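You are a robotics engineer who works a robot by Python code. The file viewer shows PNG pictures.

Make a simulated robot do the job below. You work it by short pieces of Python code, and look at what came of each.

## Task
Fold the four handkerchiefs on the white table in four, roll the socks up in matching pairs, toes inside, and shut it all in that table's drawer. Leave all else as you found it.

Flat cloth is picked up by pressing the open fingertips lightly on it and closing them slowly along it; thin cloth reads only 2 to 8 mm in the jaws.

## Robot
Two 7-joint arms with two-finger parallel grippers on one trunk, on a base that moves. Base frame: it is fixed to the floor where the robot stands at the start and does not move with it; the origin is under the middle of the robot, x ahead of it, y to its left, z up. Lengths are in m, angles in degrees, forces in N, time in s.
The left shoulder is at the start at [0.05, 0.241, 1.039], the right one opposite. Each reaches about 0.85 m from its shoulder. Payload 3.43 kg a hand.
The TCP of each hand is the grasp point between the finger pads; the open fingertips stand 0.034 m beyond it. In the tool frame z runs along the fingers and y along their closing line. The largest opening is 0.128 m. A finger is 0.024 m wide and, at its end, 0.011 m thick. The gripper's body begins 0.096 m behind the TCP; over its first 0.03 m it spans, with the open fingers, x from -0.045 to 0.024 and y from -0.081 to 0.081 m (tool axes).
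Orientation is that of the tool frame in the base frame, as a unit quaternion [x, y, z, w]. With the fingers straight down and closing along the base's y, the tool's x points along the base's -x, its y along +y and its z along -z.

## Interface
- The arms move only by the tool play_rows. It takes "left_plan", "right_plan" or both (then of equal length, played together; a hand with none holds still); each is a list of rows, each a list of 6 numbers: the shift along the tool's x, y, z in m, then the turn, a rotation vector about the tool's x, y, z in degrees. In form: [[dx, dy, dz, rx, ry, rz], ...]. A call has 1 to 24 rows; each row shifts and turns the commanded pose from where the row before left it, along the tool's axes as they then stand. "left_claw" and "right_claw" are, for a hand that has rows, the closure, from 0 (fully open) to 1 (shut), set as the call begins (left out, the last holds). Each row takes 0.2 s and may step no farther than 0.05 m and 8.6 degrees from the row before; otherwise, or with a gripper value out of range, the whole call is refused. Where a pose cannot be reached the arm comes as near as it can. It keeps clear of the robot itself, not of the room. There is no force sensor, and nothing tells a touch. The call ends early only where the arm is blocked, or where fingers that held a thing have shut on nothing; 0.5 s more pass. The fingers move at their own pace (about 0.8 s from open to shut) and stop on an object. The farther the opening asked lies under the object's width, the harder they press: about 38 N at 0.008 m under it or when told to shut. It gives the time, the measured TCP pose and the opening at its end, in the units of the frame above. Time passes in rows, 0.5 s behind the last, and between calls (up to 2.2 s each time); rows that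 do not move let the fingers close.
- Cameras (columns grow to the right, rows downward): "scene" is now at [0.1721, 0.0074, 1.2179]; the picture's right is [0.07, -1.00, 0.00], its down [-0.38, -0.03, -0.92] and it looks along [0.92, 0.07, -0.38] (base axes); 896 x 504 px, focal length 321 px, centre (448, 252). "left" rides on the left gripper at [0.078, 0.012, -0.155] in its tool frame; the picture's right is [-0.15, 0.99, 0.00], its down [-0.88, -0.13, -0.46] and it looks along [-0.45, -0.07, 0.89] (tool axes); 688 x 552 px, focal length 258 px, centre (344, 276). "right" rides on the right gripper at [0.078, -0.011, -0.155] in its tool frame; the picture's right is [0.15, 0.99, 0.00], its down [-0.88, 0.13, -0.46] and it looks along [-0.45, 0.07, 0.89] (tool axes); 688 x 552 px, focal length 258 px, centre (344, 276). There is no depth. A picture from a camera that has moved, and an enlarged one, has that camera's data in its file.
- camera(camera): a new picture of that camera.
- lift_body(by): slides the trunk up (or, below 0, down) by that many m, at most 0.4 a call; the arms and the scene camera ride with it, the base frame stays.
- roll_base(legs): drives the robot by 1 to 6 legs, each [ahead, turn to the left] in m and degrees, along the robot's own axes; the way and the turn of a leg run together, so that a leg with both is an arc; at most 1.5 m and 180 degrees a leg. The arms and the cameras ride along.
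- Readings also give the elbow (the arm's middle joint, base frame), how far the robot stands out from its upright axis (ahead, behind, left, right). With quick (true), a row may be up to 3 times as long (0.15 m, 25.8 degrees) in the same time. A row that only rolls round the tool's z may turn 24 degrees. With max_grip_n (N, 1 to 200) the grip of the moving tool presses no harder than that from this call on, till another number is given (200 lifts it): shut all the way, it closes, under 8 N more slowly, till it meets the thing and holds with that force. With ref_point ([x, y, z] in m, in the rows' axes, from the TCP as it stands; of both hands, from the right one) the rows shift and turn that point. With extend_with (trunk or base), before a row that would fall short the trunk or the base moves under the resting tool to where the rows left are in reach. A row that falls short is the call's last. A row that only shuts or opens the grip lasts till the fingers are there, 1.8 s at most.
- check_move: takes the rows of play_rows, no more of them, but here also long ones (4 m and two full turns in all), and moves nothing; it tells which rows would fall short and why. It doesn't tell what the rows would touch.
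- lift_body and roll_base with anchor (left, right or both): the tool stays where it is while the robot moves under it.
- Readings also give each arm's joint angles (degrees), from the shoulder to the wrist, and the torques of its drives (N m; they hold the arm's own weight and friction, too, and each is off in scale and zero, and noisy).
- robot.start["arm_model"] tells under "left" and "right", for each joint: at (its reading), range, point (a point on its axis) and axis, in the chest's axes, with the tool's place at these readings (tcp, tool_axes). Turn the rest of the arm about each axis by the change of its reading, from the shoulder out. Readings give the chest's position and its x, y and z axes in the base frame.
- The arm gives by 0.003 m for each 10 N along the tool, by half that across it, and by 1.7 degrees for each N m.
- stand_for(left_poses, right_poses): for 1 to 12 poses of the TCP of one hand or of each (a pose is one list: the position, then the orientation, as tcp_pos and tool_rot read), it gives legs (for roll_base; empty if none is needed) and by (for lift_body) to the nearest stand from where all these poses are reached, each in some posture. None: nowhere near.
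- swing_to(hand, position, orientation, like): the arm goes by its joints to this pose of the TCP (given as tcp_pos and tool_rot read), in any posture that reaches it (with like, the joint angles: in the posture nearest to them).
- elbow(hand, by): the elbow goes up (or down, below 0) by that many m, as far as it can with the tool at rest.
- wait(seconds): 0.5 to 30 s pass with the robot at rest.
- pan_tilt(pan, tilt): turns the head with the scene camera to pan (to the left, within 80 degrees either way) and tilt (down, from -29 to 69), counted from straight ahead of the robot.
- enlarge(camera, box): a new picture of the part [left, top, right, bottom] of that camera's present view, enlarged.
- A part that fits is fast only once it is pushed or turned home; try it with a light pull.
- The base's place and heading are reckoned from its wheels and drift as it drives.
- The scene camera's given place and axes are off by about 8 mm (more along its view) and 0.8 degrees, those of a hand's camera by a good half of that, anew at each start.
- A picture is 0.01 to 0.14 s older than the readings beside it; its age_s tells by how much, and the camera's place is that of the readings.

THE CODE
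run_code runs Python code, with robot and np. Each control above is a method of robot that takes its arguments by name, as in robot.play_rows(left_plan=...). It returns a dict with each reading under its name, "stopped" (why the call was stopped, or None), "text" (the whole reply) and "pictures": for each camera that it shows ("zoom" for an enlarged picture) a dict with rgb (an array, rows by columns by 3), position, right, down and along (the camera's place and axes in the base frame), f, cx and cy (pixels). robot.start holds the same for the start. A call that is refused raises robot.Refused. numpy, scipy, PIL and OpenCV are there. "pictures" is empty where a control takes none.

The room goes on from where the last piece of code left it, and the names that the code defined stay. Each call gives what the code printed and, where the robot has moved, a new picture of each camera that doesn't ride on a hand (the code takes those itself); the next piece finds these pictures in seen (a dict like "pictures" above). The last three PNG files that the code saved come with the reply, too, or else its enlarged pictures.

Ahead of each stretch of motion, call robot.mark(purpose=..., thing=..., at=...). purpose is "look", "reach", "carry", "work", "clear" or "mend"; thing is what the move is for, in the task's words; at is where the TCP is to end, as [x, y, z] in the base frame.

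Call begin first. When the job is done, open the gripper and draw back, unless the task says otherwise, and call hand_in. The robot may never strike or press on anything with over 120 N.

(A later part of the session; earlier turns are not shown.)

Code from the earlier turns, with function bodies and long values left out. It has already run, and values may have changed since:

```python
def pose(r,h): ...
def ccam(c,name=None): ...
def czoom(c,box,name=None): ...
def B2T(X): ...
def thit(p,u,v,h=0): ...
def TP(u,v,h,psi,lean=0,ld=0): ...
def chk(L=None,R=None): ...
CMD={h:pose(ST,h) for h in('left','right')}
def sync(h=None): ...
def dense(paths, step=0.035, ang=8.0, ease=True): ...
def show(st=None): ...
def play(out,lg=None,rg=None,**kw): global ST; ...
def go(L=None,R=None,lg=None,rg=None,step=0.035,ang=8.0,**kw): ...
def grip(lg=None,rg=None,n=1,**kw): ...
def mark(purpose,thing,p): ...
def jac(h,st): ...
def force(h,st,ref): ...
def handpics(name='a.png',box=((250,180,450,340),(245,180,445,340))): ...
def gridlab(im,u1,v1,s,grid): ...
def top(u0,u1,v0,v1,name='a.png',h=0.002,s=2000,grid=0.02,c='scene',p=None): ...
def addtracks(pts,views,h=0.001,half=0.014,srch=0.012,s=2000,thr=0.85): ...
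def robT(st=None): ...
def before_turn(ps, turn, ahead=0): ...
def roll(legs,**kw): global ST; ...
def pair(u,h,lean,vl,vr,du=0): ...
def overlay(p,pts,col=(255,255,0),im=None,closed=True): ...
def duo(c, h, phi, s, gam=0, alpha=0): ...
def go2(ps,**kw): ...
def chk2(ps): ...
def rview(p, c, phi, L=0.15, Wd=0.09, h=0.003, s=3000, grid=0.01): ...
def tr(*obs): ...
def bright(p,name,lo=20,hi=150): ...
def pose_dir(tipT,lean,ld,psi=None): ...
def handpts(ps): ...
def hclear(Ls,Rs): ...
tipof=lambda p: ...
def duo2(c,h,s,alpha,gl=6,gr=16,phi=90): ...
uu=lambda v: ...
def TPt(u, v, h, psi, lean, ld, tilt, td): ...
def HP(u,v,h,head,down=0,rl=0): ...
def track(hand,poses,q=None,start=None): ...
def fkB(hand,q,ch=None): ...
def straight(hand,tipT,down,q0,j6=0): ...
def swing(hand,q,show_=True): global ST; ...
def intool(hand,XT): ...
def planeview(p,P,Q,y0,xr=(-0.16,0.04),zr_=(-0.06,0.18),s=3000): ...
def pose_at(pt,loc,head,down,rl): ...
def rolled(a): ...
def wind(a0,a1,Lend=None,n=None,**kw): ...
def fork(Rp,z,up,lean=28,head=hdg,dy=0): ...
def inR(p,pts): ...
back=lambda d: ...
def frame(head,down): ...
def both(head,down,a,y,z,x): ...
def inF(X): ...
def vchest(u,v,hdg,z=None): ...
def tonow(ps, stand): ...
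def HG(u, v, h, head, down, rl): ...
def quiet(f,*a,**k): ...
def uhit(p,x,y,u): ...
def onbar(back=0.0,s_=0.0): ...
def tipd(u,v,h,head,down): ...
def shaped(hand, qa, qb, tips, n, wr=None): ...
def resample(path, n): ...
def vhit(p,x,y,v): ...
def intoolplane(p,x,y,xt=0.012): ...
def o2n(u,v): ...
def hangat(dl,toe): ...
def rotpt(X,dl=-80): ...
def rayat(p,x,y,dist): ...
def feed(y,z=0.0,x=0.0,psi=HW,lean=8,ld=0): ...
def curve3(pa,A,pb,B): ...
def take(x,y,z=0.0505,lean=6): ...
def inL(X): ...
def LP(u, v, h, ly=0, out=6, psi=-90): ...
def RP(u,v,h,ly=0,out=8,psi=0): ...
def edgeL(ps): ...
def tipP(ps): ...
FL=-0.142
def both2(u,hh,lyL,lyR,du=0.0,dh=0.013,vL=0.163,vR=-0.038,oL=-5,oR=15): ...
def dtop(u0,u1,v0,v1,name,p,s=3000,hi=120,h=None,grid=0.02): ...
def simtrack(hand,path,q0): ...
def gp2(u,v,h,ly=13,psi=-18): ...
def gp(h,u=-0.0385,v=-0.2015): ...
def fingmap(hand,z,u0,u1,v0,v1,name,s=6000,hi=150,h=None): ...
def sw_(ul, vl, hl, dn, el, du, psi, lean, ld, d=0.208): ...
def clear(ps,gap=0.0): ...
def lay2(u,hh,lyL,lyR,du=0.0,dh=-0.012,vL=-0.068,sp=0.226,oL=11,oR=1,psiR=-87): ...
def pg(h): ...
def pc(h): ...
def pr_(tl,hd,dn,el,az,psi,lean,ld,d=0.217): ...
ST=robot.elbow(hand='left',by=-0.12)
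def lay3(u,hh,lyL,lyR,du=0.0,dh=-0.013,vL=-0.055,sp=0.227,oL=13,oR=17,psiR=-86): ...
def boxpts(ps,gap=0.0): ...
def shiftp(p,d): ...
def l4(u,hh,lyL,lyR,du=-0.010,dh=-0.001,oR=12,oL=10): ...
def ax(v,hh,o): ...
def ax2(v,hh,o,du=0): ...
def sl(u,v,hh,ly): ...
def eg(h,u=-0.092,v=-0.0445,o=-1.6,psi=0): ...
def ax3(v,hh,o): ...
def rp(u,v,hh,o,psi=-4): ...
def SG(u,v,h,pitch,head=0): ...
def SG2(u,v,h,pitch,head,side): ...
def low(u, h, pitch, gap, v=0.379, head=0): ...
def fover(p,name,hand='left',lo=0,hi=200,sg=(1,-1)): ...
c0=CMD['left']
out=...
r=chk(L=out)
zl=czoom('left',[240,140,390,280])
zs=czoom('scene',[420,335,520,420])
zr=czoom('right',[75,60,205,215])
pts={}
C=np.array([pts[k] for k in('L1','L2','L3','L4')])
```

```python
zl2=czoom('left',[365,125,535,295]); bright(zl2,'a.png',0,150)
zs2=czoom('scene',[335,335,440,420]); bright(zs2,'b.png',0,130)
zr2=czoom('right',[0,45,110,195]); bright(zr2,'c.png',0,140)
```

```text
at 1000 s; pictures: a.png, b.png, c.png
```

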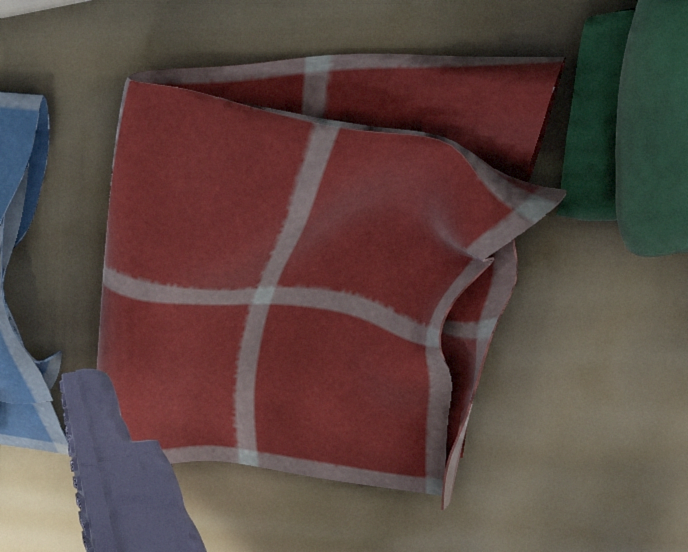

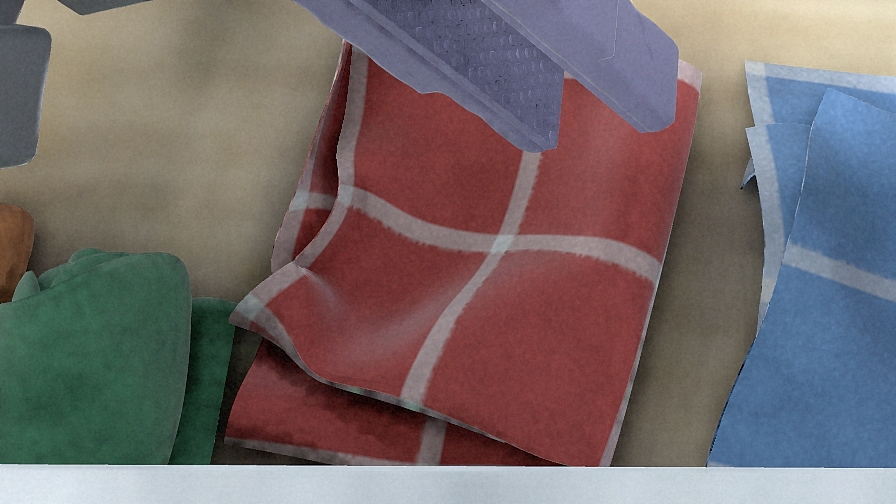

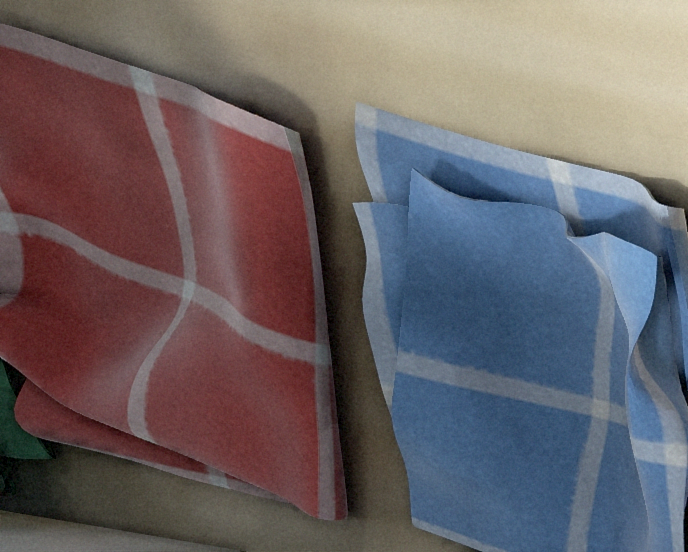

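```python
print('red top near-left',end=' '); tr((zl2,565,191),(zs2,229,320))
print('red bottom near-left',end=' '); tr((zl2,564,59),(zs2,225,441))
print('red kink',end=' '); tr((zl2,490,261),(zs2,298,264))
print('red cross',end=' '); tr((zl2,264,296),(zs2,501,244))
print('red left stripe',end=' '); tr((zl2,434,336),(zs2,346,195))
print('red far-left',end=' '); tr((zl2,444,508),(zs2,345,41))
zl3=czoom('left',[160,155,290,335]); bright(zl3,'a.png',0,200)
zs3=czoom('scene',[495,295,635,420]); bright(zs3,'b.png',0,200)
zr3=czoom('right',[205,30,405,240]); bright(zr3,'c.png',0,180)
```

```text
red top near-left [-0.1253  0.1914 -0.1275] [[-1.7, 1.7], [-1.3, 1.3]]
red bottom near-left [-0.1573  0.188  -0.1373] [[-1.6, 1.3], [-1.2, 0.9]]
red kink [-0.1036  0.1766 -0.1407] [[-1.5, 2.3], [-1.3, 2.2]]
red cross [-0.0961  0.1115 -0.1396] [[0.1, -0.2], [0.1, -0.2]]
red left stripe [-0.0823  0.1635 -0.1359] [[-0.2, 0.7], [-0.2, 0.7]]
red far-left [-0.0341  0.1694 -0.1175] [[-2.4, -8.3], [-2.1, -8.1]]
at 1000 s; pictures: a.png, b.png, c.png
```

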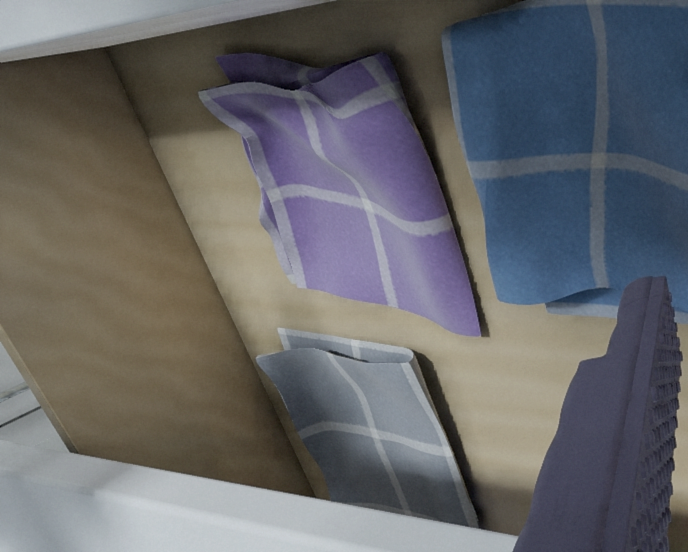

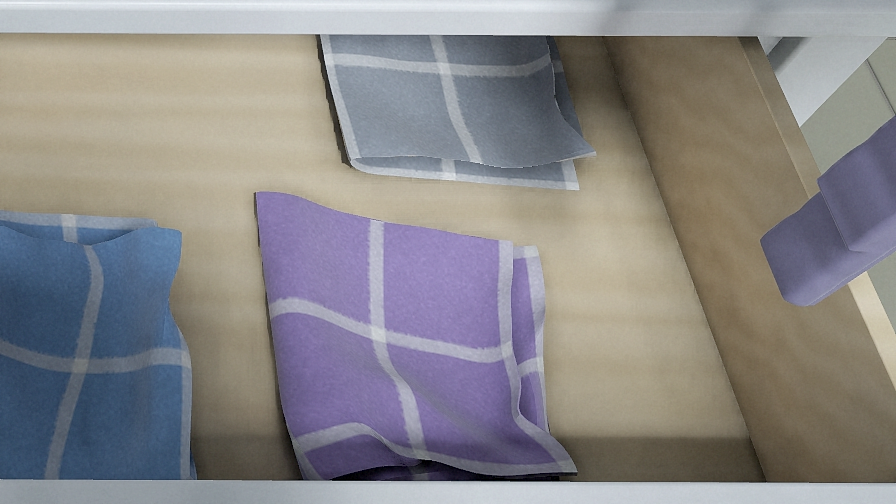

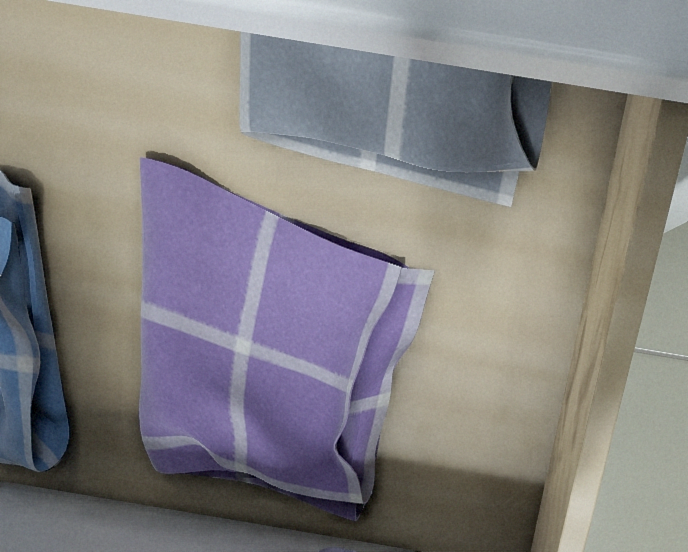

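```python
zl4=czoom('left',[325,200,380,275]); bright(zl4,'a.png',0,110)
zs4=czoom('scene',[425,342,465,385]); bright(zs4,'b.png',0,120)
zr4=czoom('right',[150,85,205,215]); bright(zr4,'c.png',0,140)
```

```text
at 1000 s; pictures: a.png, b.png, c.png
```

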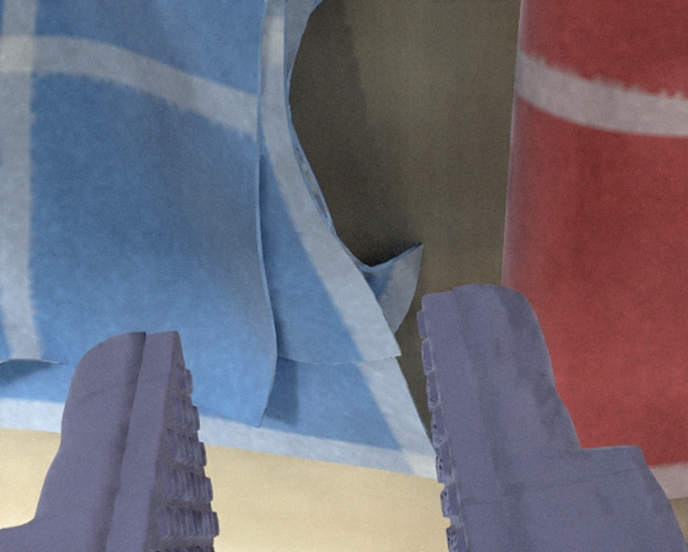

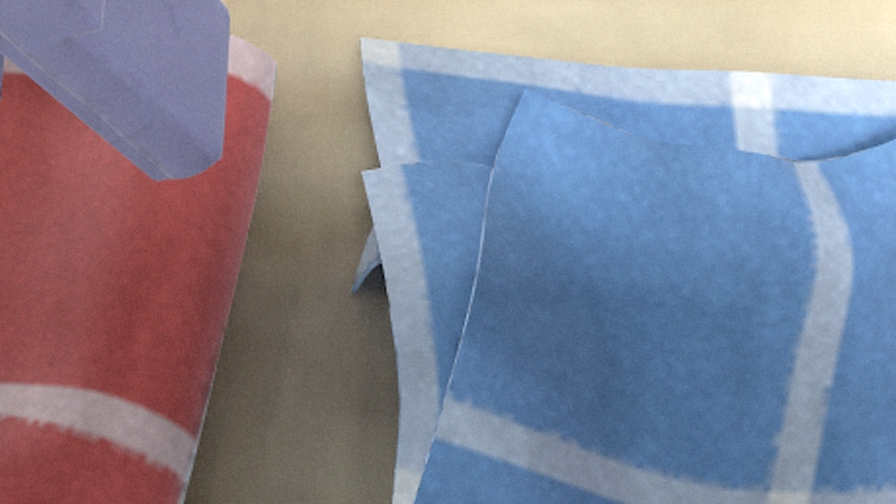

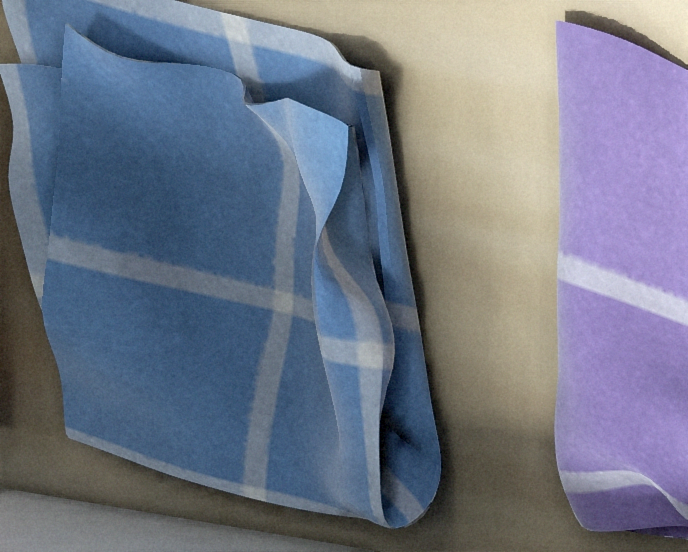

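```python
for ps_ in [SG(-0.085,-0.052,-0.138,88,-90),SG(-0.095,-0.074,-0.138,88,-90),SG(-0.08,-0.075,-0.13,84,-90),SG(-0.08,-0.03,-0.133,80,-90)]:
    print(clear(ps_,0.004))
r=chk(L=[SG(-0.09,0.0,-0.07,78,-90),SG(-0.085,-0.05,-0.11,88,-90),SG(-0.085,-0.052,-0.138,88,-90),SG(-0.095,-0.074,-0.138,88,-90),SG(-0.08,-0.075,-0.13,84,-90),SG(-0.08,-0.03,-0.133,80,-90)])
```

```text
{'table': 0.025, 'front': 0.056, 'rwall': 0.212, 'lwall': 0.306}
{'table': 0.029, 'front': 0.056, 'rwall': 0.19, 'lwall': 0.328}
{'table': 0.029, 'front': 0.061, 'rwall': 0.201, 'lwall': 0.32}
{'table': 0.023, 'front': 0.054, 'rwall': 0.255, 'lwall': 0.265}
every row is in reach
at 1000 s; pictures: scene
```

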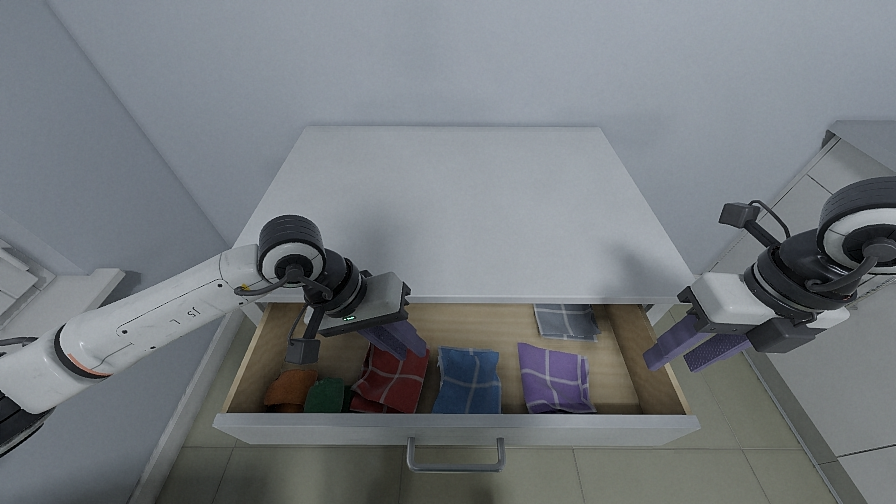

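```python
st_=[SG(-0.088,0.005,-0.058,78,-90),SG(-0.080,-0.046,-0.092,87,-90),SG(-0.080,-0.048,-0.117,88,-90),SG(-0.080,-0.037,-0.130,88,-90),SG(-0.080,-0.017,-0.1335,88,-90)]
r=chk(L=st_)
for p in st_: print(clear(p,0.024))
if 'fall short' not in r['text']:
    mark('work','blue handkerchief',st_[-1])
    go(L=st_,step=[0.022,0.018,0.009,0.006,0.005],ang=4)
    show()
    zl=czoom('left',[190,90,530,370]); bright(zl,'a.png',0,140)
    zs=czoom('scene',[410,335,530,420]); bright(zs,'b.png',0,150)
    zr=czoom('right',[75,60,205,215]); bright(zr,'c.png',0,160)
```

```text
every row is in reach
{'table': 0.064, 'front': 0.088, 'rwall': 0.314, 'lwall': 0.242}
{'table': 0.044, 'front': 0.096, 'rwall': 0.23, 'lwall': 0.304}
{'table': 0.031, 'front': 0.077, 'rwall': 0.219, 'lwall': 0.304}
{'table': 0.029, 'front': 0.064, 'rwall': 0.228, 'lwall': 0.292}
{'table': 0.029, 'front': 0.06, 'rwall': 0.247, 'lwall': 0.272}
left tip [-0.0795 -0.0178 -0.1329] gap 0.0244 err mm [ 0.4 -0.7  0.6] q [50, 6, -79, 81, -129, 86, -109] tq [11.13, -2.99, 4.47, 3.6]
right tip [-0.1403 -0.2994  0.0396] gap 0.0501 err mm [-0.4  0.6 -0.4] q [100, 79, -110, 126, -91, 77, 46] tq [8.41, -2.41, 5.45, 0.48]
t 1003.8 stopped None chest z 1.1898
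at 1004 s; pictures: scene, a.png, b.png, c.png
```

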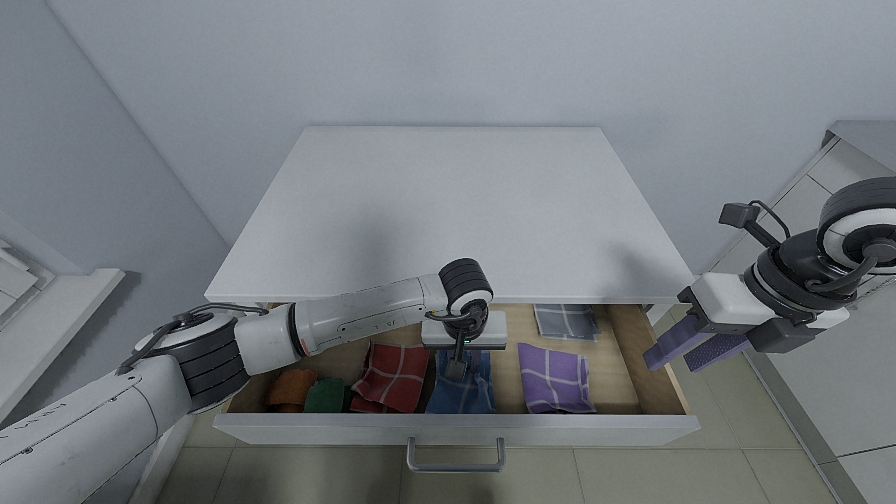

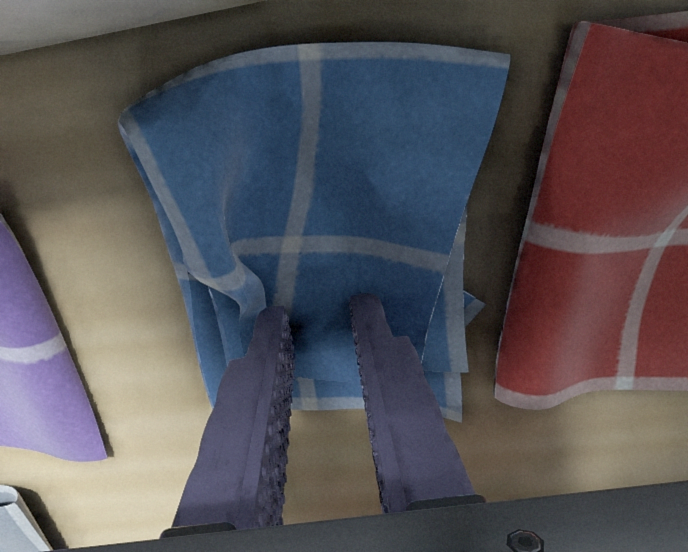

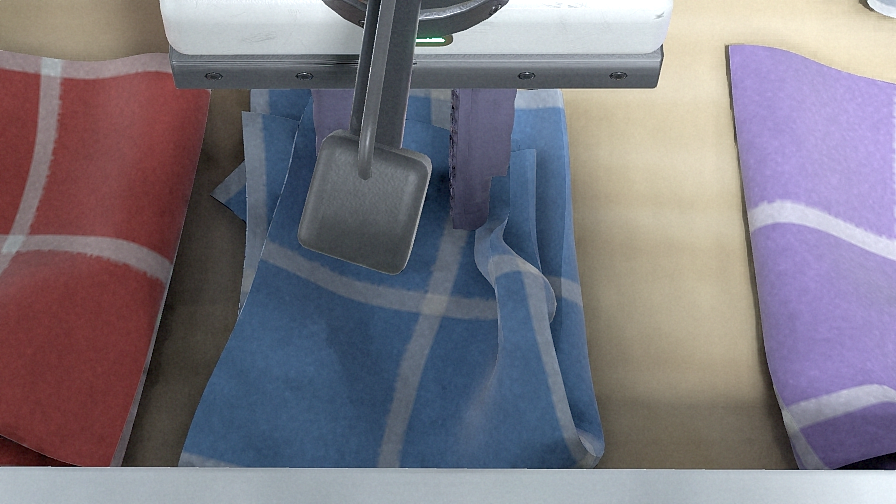

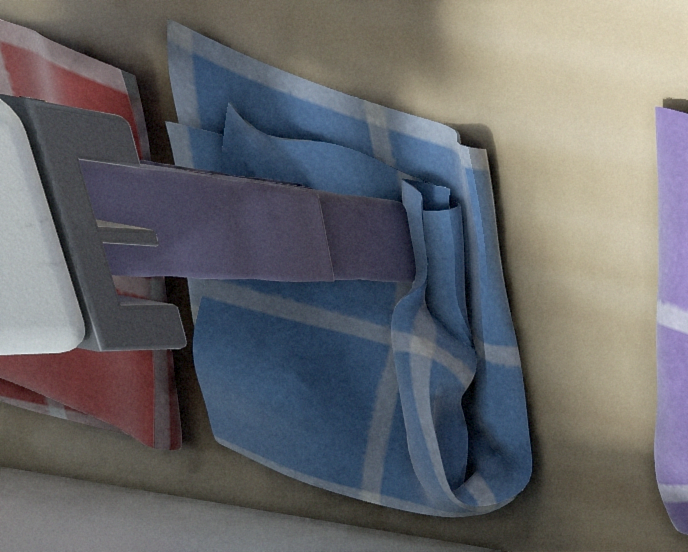

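```python
st_=[SG(-0.081,-0.024,-0.1295,88,-90),SG(-0.084,-0.042,-0.1275,88,-90),SG(-0.085,-0.058,-0.130,88,-90)]
r=chk(L=st_)
if 'fall short' not in r['text']:
    mark('work','blue handkerchief',st_[-1])
    go(L=st_,step=[0.004,0.006,0.005],ang=4)
    show()
    zl=czoom('left',[190,90,530,370]); bright(zl,'a.png',0,140)
    zs=czoom('scene',[410,335,530,420]); bright(zs,'b.png',0,150)
    zr=czoom('right',[75,60,225,215]); bright(zr,'c.png',0,160)
```

```text
every row is in reach
left tip [-0.0843 -0.0588 -0.1289] gap 0.0244 err mm [ 0.6 -0.7  1.1] q [51, -1, -79, 74, -130, 87, -108] tq [11.44, -4.29, 4.13, 4.24]
right tip [-0.1403 -0.2994  0.0396] gap 0.0501 err mm [-0.4  0.6 -0.4] q [100, 79, -110, 126, -91, 77, 46] tq [8.26, -1.85, 5.41, -0.45]
t 1005.8 stopped None chest z 1.1906
at 1006 s; pictures: scene, a.png, b.png, c.png
```

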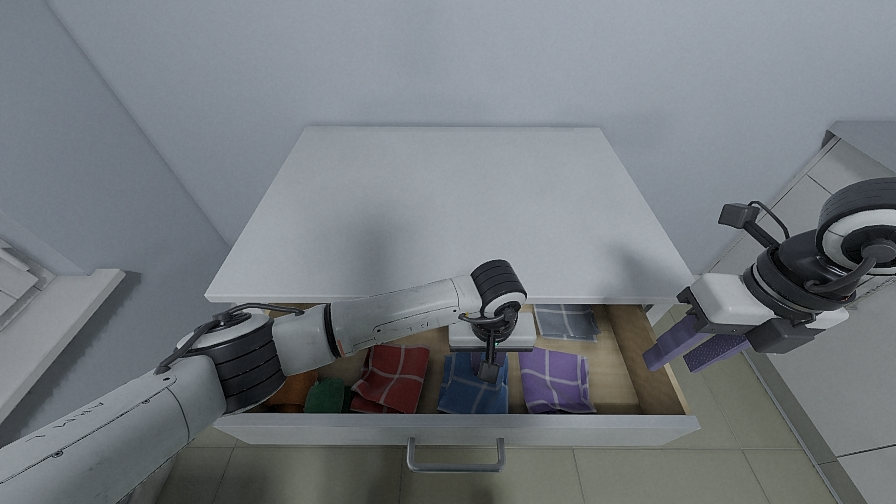

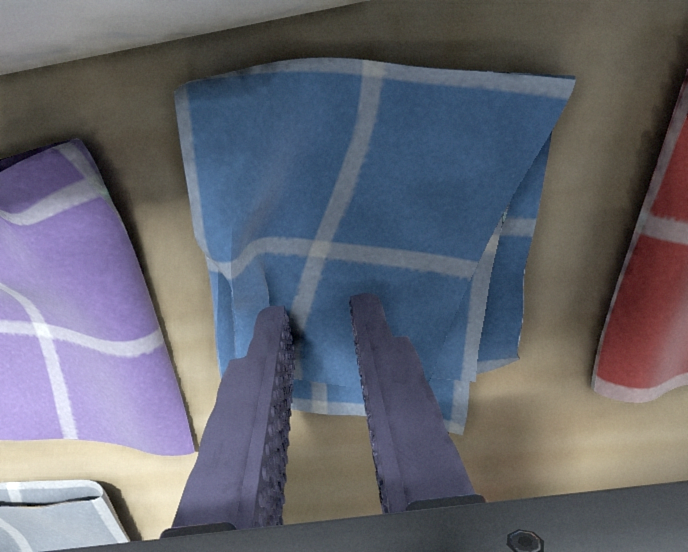

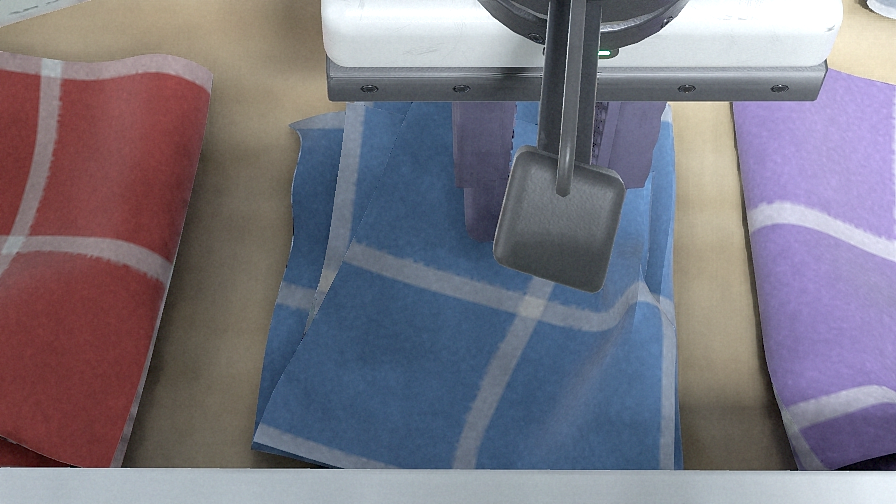

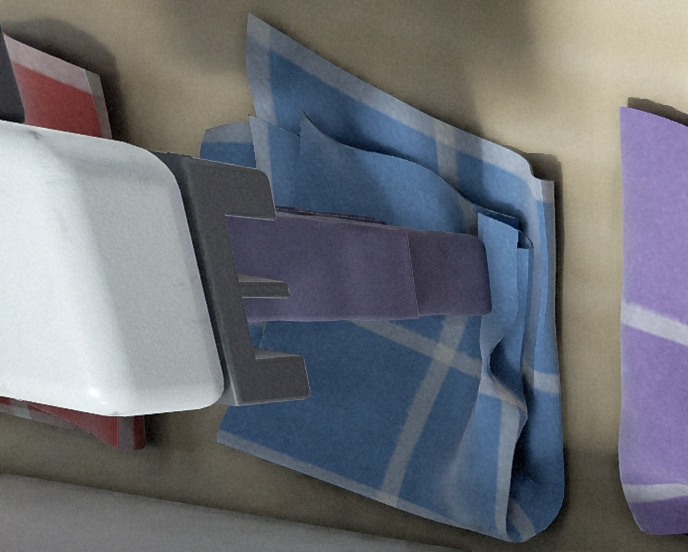

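```python
pts={}
pts['L4']=tr((zs,290,126),(zl,521,358),(zr,205,130))
pts['L2']=tr((zl,476,381),(zr,250,116))
pts['L3']=tr((zl,463,433),(zr,248,14))
print('L1',thit(zr,302,114,-0.128))
pts['N']=tr((zl,575,77),(zs,255,437),(zr,218,437))
print('ridge mid'); tr((zs,640,285),(zr,482,372),(zl,232,262))
print('crease mid'); tr((zs,672,312),(zr,526,412),(zl,207,262))
print('C'); tr((zl,176,90),(zr,515,538))
P,Q=pose(ST,'left')
for a in [(477,212),(515,230),(488,310),(528,250)]:
    A=thit(zr,*a,-0.135); B=thit(zr,*a,-0.11); print(a,A,B)
```

```text
[-0.055   0.0229 -0.1407] [[-2.5, 0.8], [-4.0, -0.2], [-3.7, -1.6]]
[-0.0479  0.0041 -0.1392] [[-2.3, -2.3], [-4.6, -3.8]]
[-0.0189 -0.0013 -0.1409] [[-1.4, -1.4], [-3.1, -2.6]]
L1 [-0.046  -0.0253 -0.128 ]
[-0.1586  0.031  -0.1252] [[-5.2, 5.8], [-2.0, 4.1], [-3.2, 0.8]]
ridge mid
[-0.117  -0.0858 -0.1162] [[-4.2, 6.8], [1.8, 3.5], [-1.1, 9.0]]
crease mid
[-0.1236 -0.0964 -0.1184] [[-0.4, 4.7], [-7.4, -12.4], [-7.9, -6.6]]
C
[-0.1751 -0.09   -0.1176] [[0.1, 0.2], [0.0, 0.1]]
(477, 212) [-0.0661 -0.0778 -0.135 ] [-0.0658 -0.0937 -0.11  ]
(515, 230) [-0.0697 -0.0909 -0.135 ] [-0.0691 -0.1059 -0.11  ]
(488, 310) [-0.0971 -0.0779 -0.135 ] [-0.0946 -0.0939 -0.11  ]
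(528, 250) [-0.0752 -0.095  -0.135 ] [-0.0743 -0.1097 -0.11  ]
at 1006 s; pictures: none, as the robot has not moved
```

```python
st_=[SG(-0.079,-0.047,-0.131,90,-90),SG(-0.077,-0.043,-0.1358,90,-90),SG(-0.077,-0.033,-0.1362,90,-90)]
r=chk(L=st_)
def look3():
    global zl,zs,zr
    zl=czoom('left',[190,90,530,370]); bright(zl,'a.png',0,140)
    zs=czoom('scene',[410,335,530,420]); bright(zs,'b.png',0,150)
    zr=czoom('right',[75,60,225,215]); bright(zr,'c.png',0,160)
if 'fall short' not in r['text']:
    mark('work','blue handkerchief',st_[-1])
    go(L=st_,step=[0.006,0.004,0.004],ang=4)
    show(); look3()
```

```text
every row is in reach
left tip [-0.076  -0.0339 -0.1354] gap 0.0244 err mm [ 0.9 -0.7  0.8] q [51, 1, -80, 75, -130, 87, -109] tq [11.12, -4.43, 4.47, 3.87]
right tip [-0.1402 -0.2993  0.0397] gap 0.0501 err mm [-0.4  0.7 -0.3] q [100, 79, -110, 126, -91, 77, 46] tq [8.29, -1.72, 5.44, -0.2]
t 1007.5 stopped None chest z 1.1906
at 1008 s; pictures: scene, a.png, b.png, c.png
```

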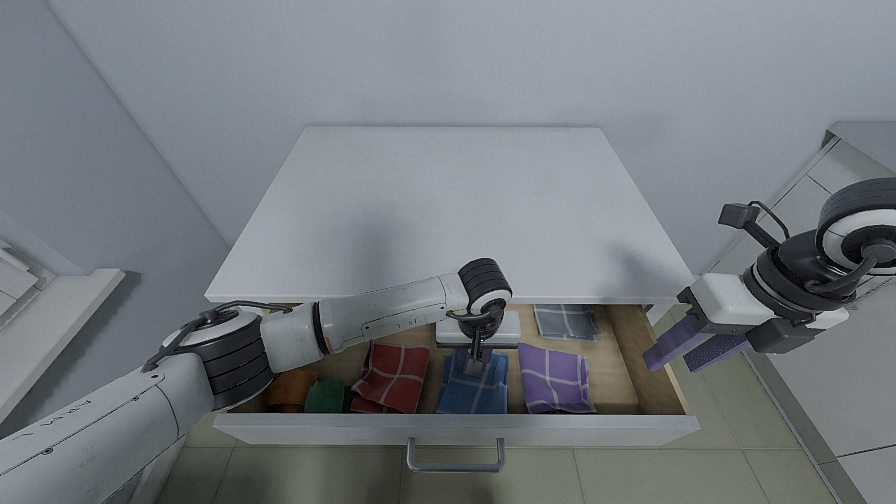

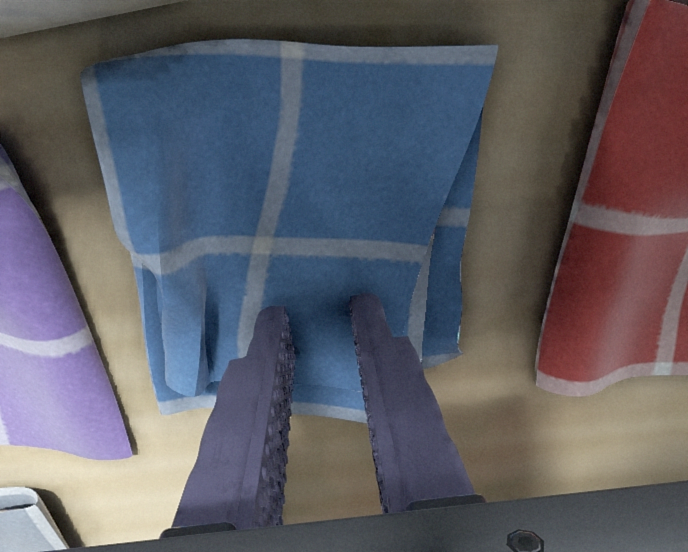

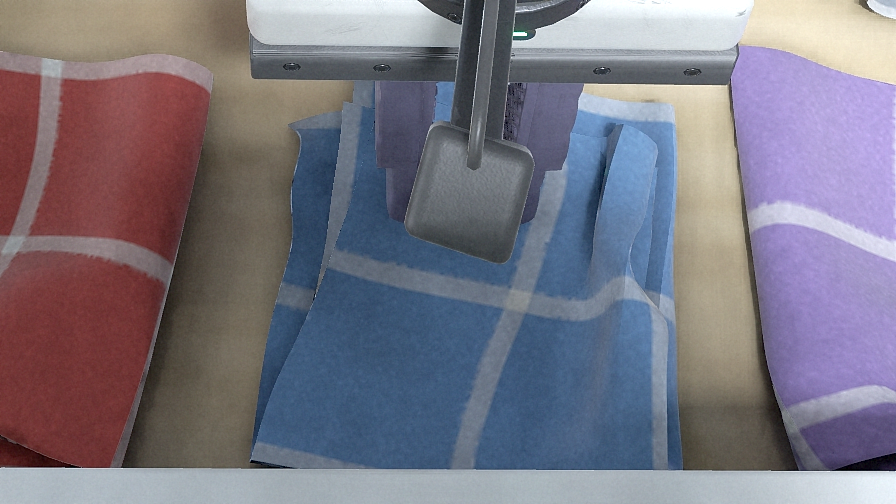

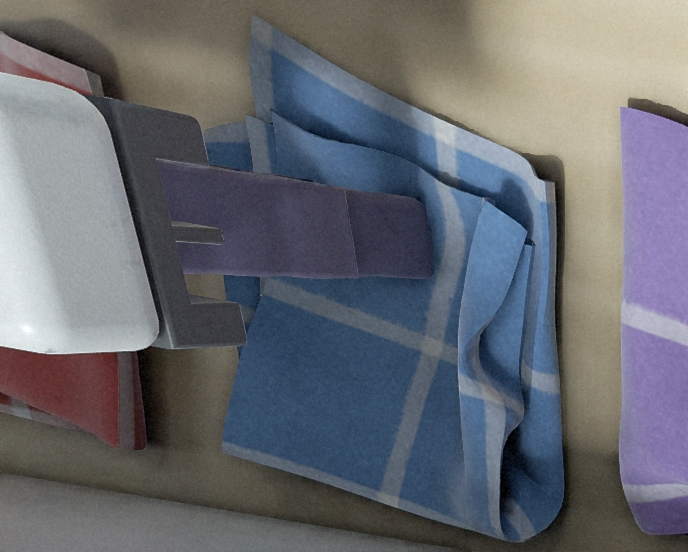

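```python
st_=[SG(-0.076,-0.012,-0.1363,90,-90)]
mark('work','blue handkerchief',st_[-1])
go(L=st_,step=0.004,ang=4)
show(); look3()
```

```text
left tip [-0.075  -0.013  -0.1356] gap 0.0244 err mm [ 0.8 -0.8  0.7] q [51, 5, -80, 78, -129, 87, -110] tq [11.84, -4.46, 4.48, 3.69]
right tip [-0.1403 -0.2994  0.0396] gap 0.0501 err mm [-0.4  0.6 -0.4] q [100, 79, -110, 126, -91, 77, 46] tq [8.26, -2.23, 5.29, 0.21]
t 1009.3 stopped None chest z 1.1906
at 1009 s; pictures: scene, a.png, b.png, c.png
```

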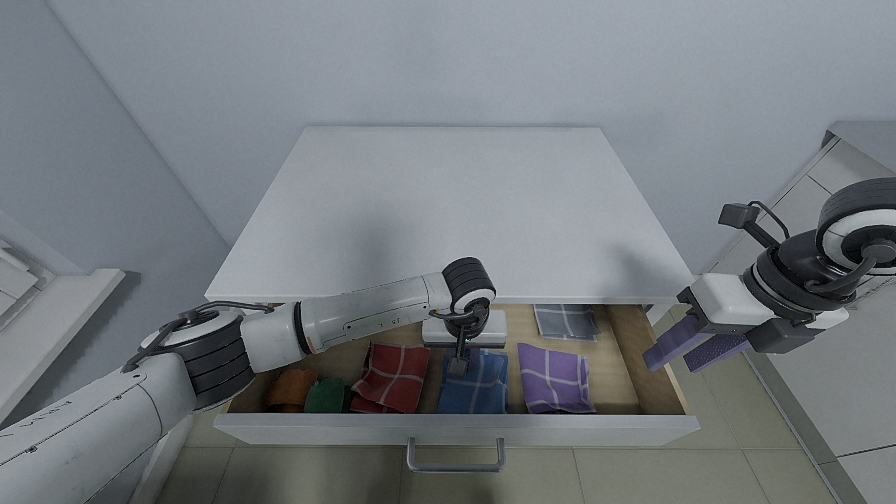

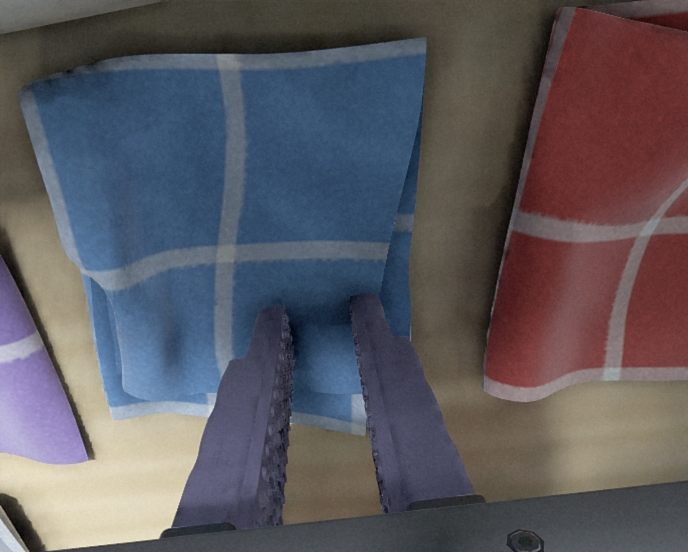

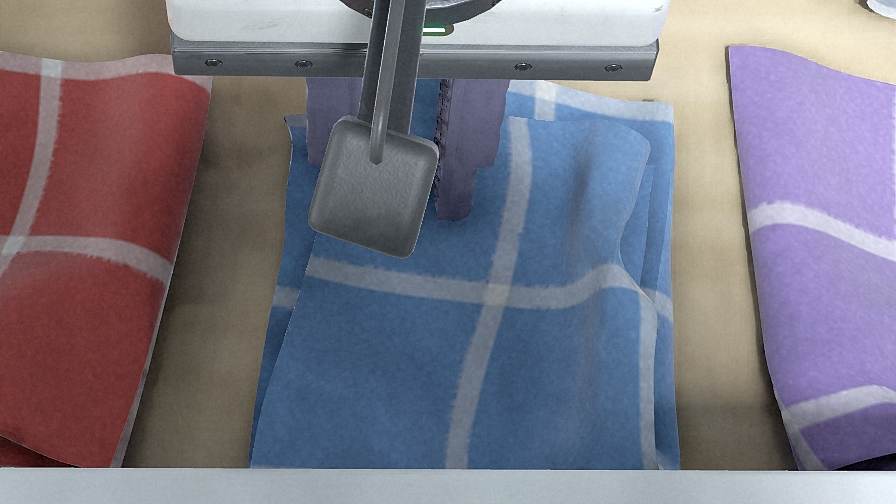

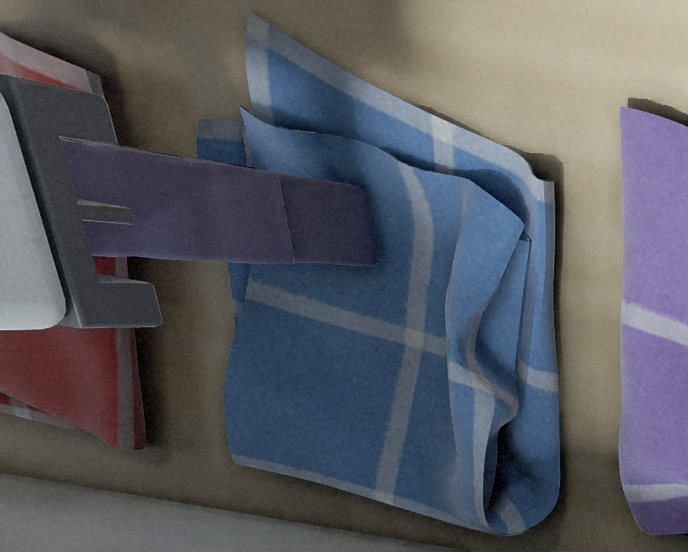

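```python
print('L4'); tr((zs,285,117),(zr,198,120))
print('L3'); tr((zl,366,435),(zr,247,14))
print('L1',thit(zr,241,106,-0.133),thit(zr,241,106,-0.128))
print('ridge mid'); tr((zs,612,274),(zr,458,372),(zl,112,282))
print('crease mid'); tr((zs,650,300),(zr,490,392))
print('far end'); tr((zs,649,143),(zr,523,222),(zl,124,392))
print('C'); tr((zl,20,90),(zr,492,532))
print('N'); tr((zl,426,39),(zr,235,462))
```

```text
L4
[-0.0521  0.0237 -0.1404] [[0.6, 1.5], [-1.4, -1.7]]
L3
[-0.0186 -0.0002 -0.1416] [[-1.5, -1.9], [-3.6, -3.6]]
L1 [-0.0465 -0.     -0.133 ] [-0.0467 -0.0043 -0.128 ]
ridge mid
[-0.1145 -0.0784 -0.1113] [[1.3, 3.7], [-4.0, -6.8], [-2.8, -2.8]]
crease mid
[-0.1212 -0.0895 -0.1124] [[1.0, 1.6], [-1.1, -1.4]]
far end
[-0.0648 -0.097  -0.1282] [[0.0, 0.8], [-3.7, -6.5], [-2.8, -3.4]]
C
[-0.172  -0.0851 -0.1114] [[-0.5, -0.8], [-0.1, -0.6]]
N
[-0.1686  0.0338 -0.1341] [[-0.8, -2.4], [-0.9, -1.8]]
at 1009 s; pictures: none, as the robot has not moved
```

```python
st_=[SG(-0.076,-0.0115,-0.1374,90,-90),SG(-0.083,0.002,-0.1374,90,-90)]
mark('work','blue handkerchief',st_[-1])
go(L=st_,step=0.004,ang=4)
show(); look3()
```

```text
left tip [-0.0817  0.0011 -0.1361] gap 0.0244 err mm [ 1.2 -0.6  1.3] q [50, 8, -79, 83, -130, 88, -109] tq [10.85, -3.09, 4.12, 3.79]
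right tip [-0.1402 -0.2993  0.0397] gap 0.0501 err mm [-0.4  0.7 -0.3] q [100, 79, -110, 126, -91, 77, 46] tq [7.48, -1.22, 5.82, 0.09]
t 1010.7 stopped None chest z 1.1897
at 1011 s; pictures: scene, a.png, b.png, c.png
```

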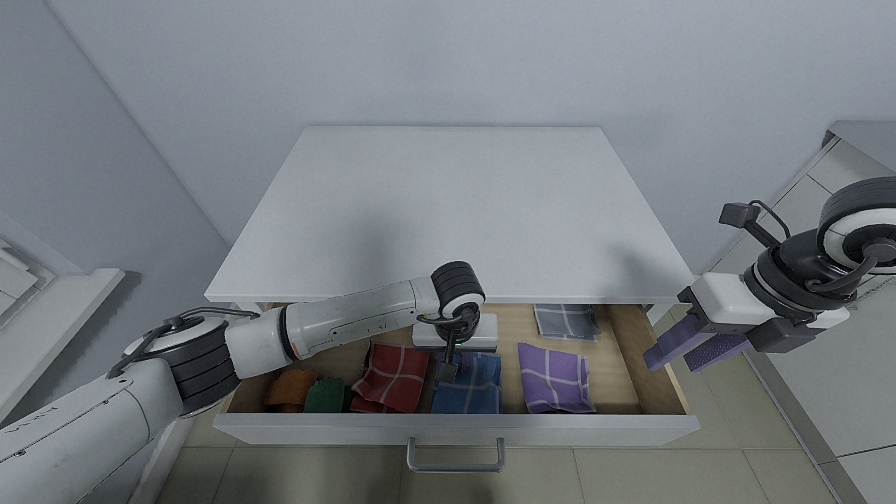

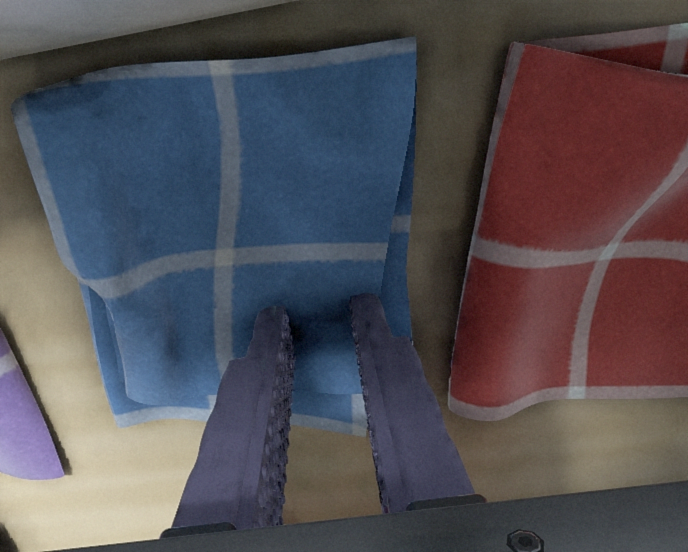

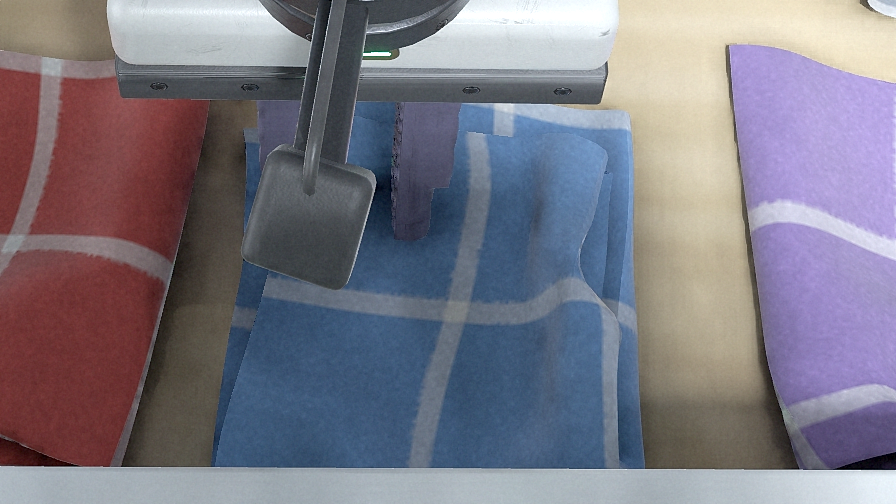

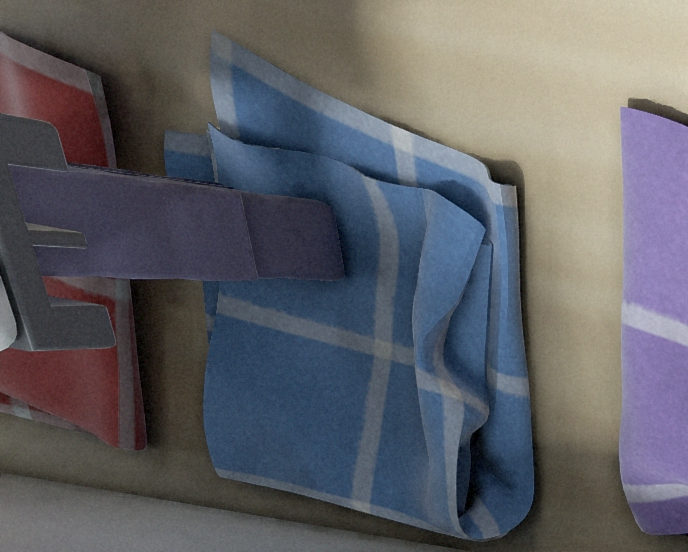

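```python
print('L4'); tr((zs,245,130),(zr,165,132))
print('L3'); tr((zl,366,435),(zr,214,32))
print('L1',thit(zr,208,123,-0.132))
print('L3 far edge',[thit(zr,*a,-0.140) for a in[(300,92),(400,135),(490,168)]])
print('L1 far edge',[thit(zr,*a,-0.130) for a in[(260,147),(330,158),(370,178)]])
q=lambda u,v,h,ly=15: TP(u,v,h,-180,ly,0)
st_=[q(-0.078,0.001,-0.120,3),q(-0.045,-0.010,-0.112,12),q(-0.031,-0.012,-0.124),q(-0.031,-0.012,-0.137),q(-0.034,0.006,-0.137)]
r=chk(L=st_)
for p in st_: print(clear(p,0.024))
```

```text
L4
[-0.0574  0.0371 -0.1403] [[0.6, 1.7], [-1.6, -1.9]]
L3
[-0.025   0.0139 -0.1425] [[-1.6, -2.1], [-4.0, -3.9]]
L1 [-0.0531  0.0125 -0.132 ]
L3 far edge [array([-0.039 , -0.0161, -0.14  ]), array([-0.0466, -0.0497, -0.14  ]), array([-0.0519, -0.0808, -0.14  ])]
L1 far edge [array([-0.0576, -0.0063, -0.13  ]), array([-0.0573, -0.0307, -0.13  ]), array([-0.0613, -0.0439, -0.13  ])]
every row is in reach
{'table': 0.036, 'front': 0.069, 'rwall': 0.262, 'lwall': 0.26}
{'table': 0.033, 'front': 0.058, 'rwall': 0.251, 'lwall': 0.271}
{'table': 0.02, 'front': 0.041, 'rwall': 0.247, 'lwall': 0.271}
{'table': 0.015, 'front': 0.029, 'rwall': 0.246, 'lwall': 0.27}
{'table': 0.018, 'front': 0.027, 'rwall': 0.264, 'lwall': 0.252}
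at 1011 s; pictures: scene
```

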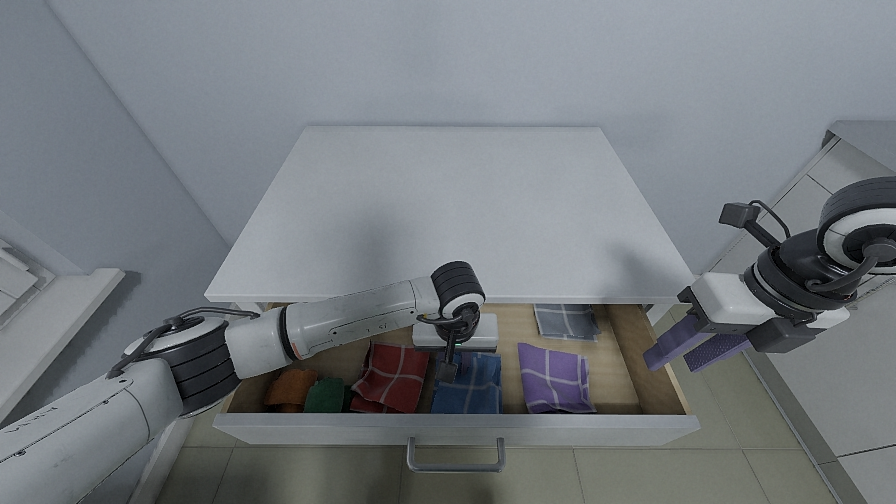

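```python
st_=[q(-0.078,0.001,-0.120,3),q(-0.047,-0.010,-0.112,12),q(-0.033,-0.013,-0.124),q(-0.033,-0.013,-0.137),q(-0.036,0.004,-0.137)]
mark('work','blue handkerchief',st_[-1])
rows=dense({'left':[CMD['left']]+st_[:4]},step=[0.009,0.014,0.009,0.006],ang=4)['left']+dense({'left':st_[3:]},step=0.004)['left']
play({'left':rows})
show(); look3()
```

```text
left tip [-0.0354  0.0032 -0.1353] gap 0.0244 err mm [ 0.6 -0.6  1.7] q [50, 10, -83, 86, -144, 83, -103] tq [10.72, -2.44, 4.64, 3.6]
right tip [-0.1403 -0.2994  0.0396] gap 0.0501 err mm [-0.4  0.6 -0.4] q [100, 79, -110, 126, -91, 77, 46] tq [7.71, -2.37, 5.51, -0.54]
t 1013.9 stopped None chest z 1.1898
at 1014 s; pictures: scene, a.png, b.png, c.png
```

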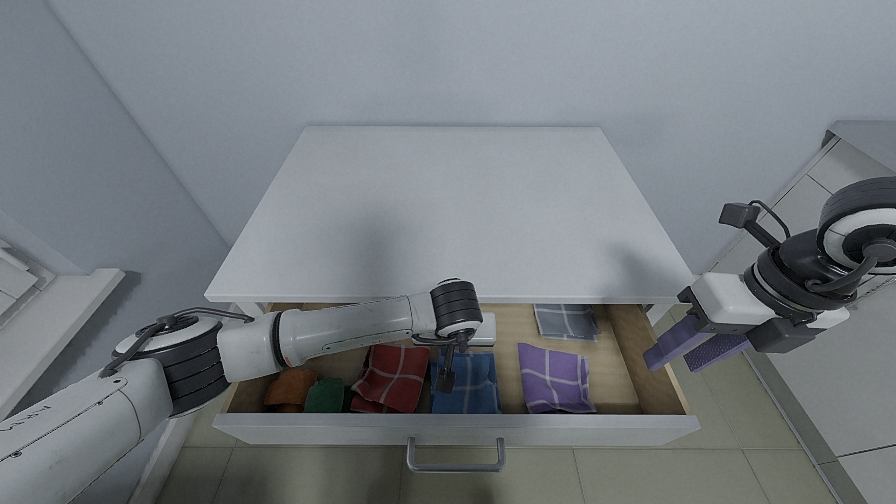

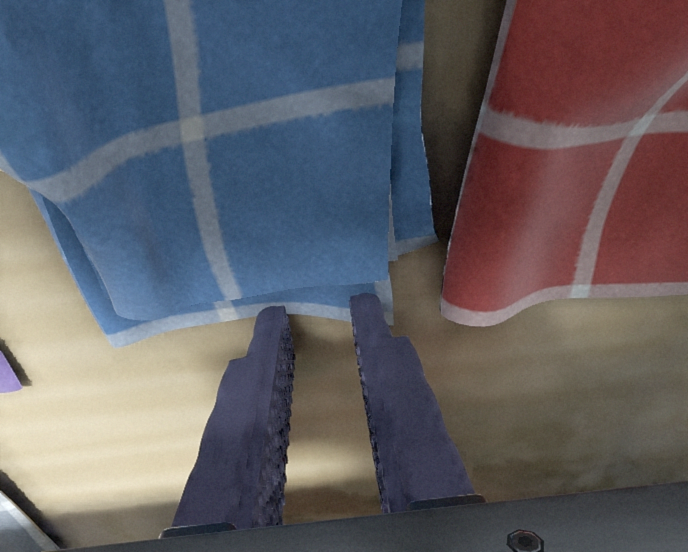

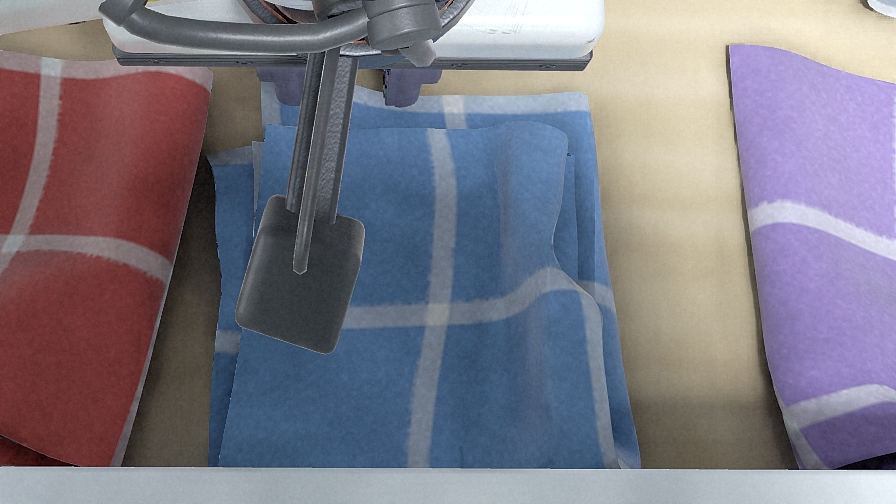

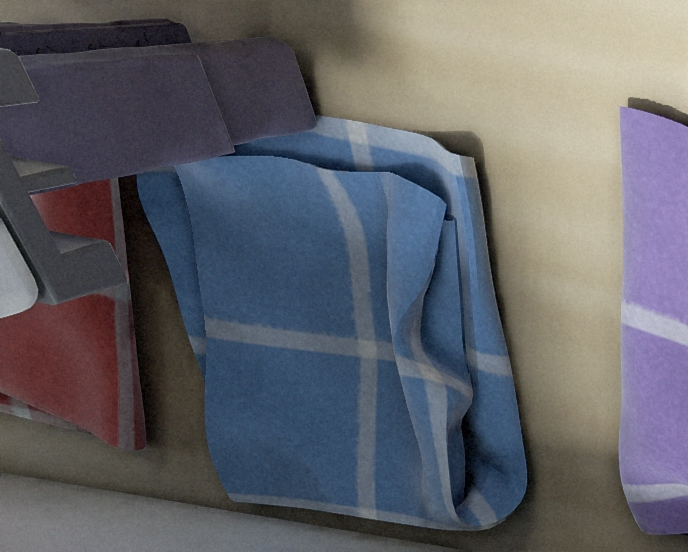

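```python
out=[q(-0.038,0.004,-0.112),q(-0.07,0.03,-0.05,8),SG(-0.10,0.14,0.03,76,-90)]
r=chk(L=out)
for p in out: print(clear(p,0.024))
if 'fall short' not in r['text']:
    mark('clear','blue handkerchief',out[-1])
    go(L=out,step=[0.012,0.022,0.03],ang=5)
    show()
    pl=ccam('left'); bright(pl,'a.png',0,170)
    zs=czoom('scene',[410,335,530,420]); bright(zs,'b.png',0,150)
    zr=czoom('right',[75,60,225,215]); bright(zr,'c.png',0,160)
```

```text
every row is in reach
{'table': 0.034, 'front': 0.051, 'rwall': 0.265, 'lwall': 0.257}
{'table': 0.053, 'front': 0.102, 'rwall': 0.307, 'lwall': 0.251}
{'table': 0.085, 'front': 0.093, 'rwall': 0.46, 'lwall': 0.177}
left tip [-0.0989  0.1394  0.0316] gap 0.0244 err mm [ 1.  -0.4  1.6] q [52, 44, -57, 120, -106, 94, -114] tq [10.55, 1.27, 4.83, 2.0]
right tip [-0.1403 -0.2995  0.0396] gap 0.0501 err mm [-0.4  0.5 -0.4] q [100, 79, -110, 126, -91, 77, 46] tq [8.16, -2.29, 5.46, 0.1]
t 1016.6 stopped None chest z 1.1895
at 1017 s; pictures: scene, a.png, b.png, c.png
```

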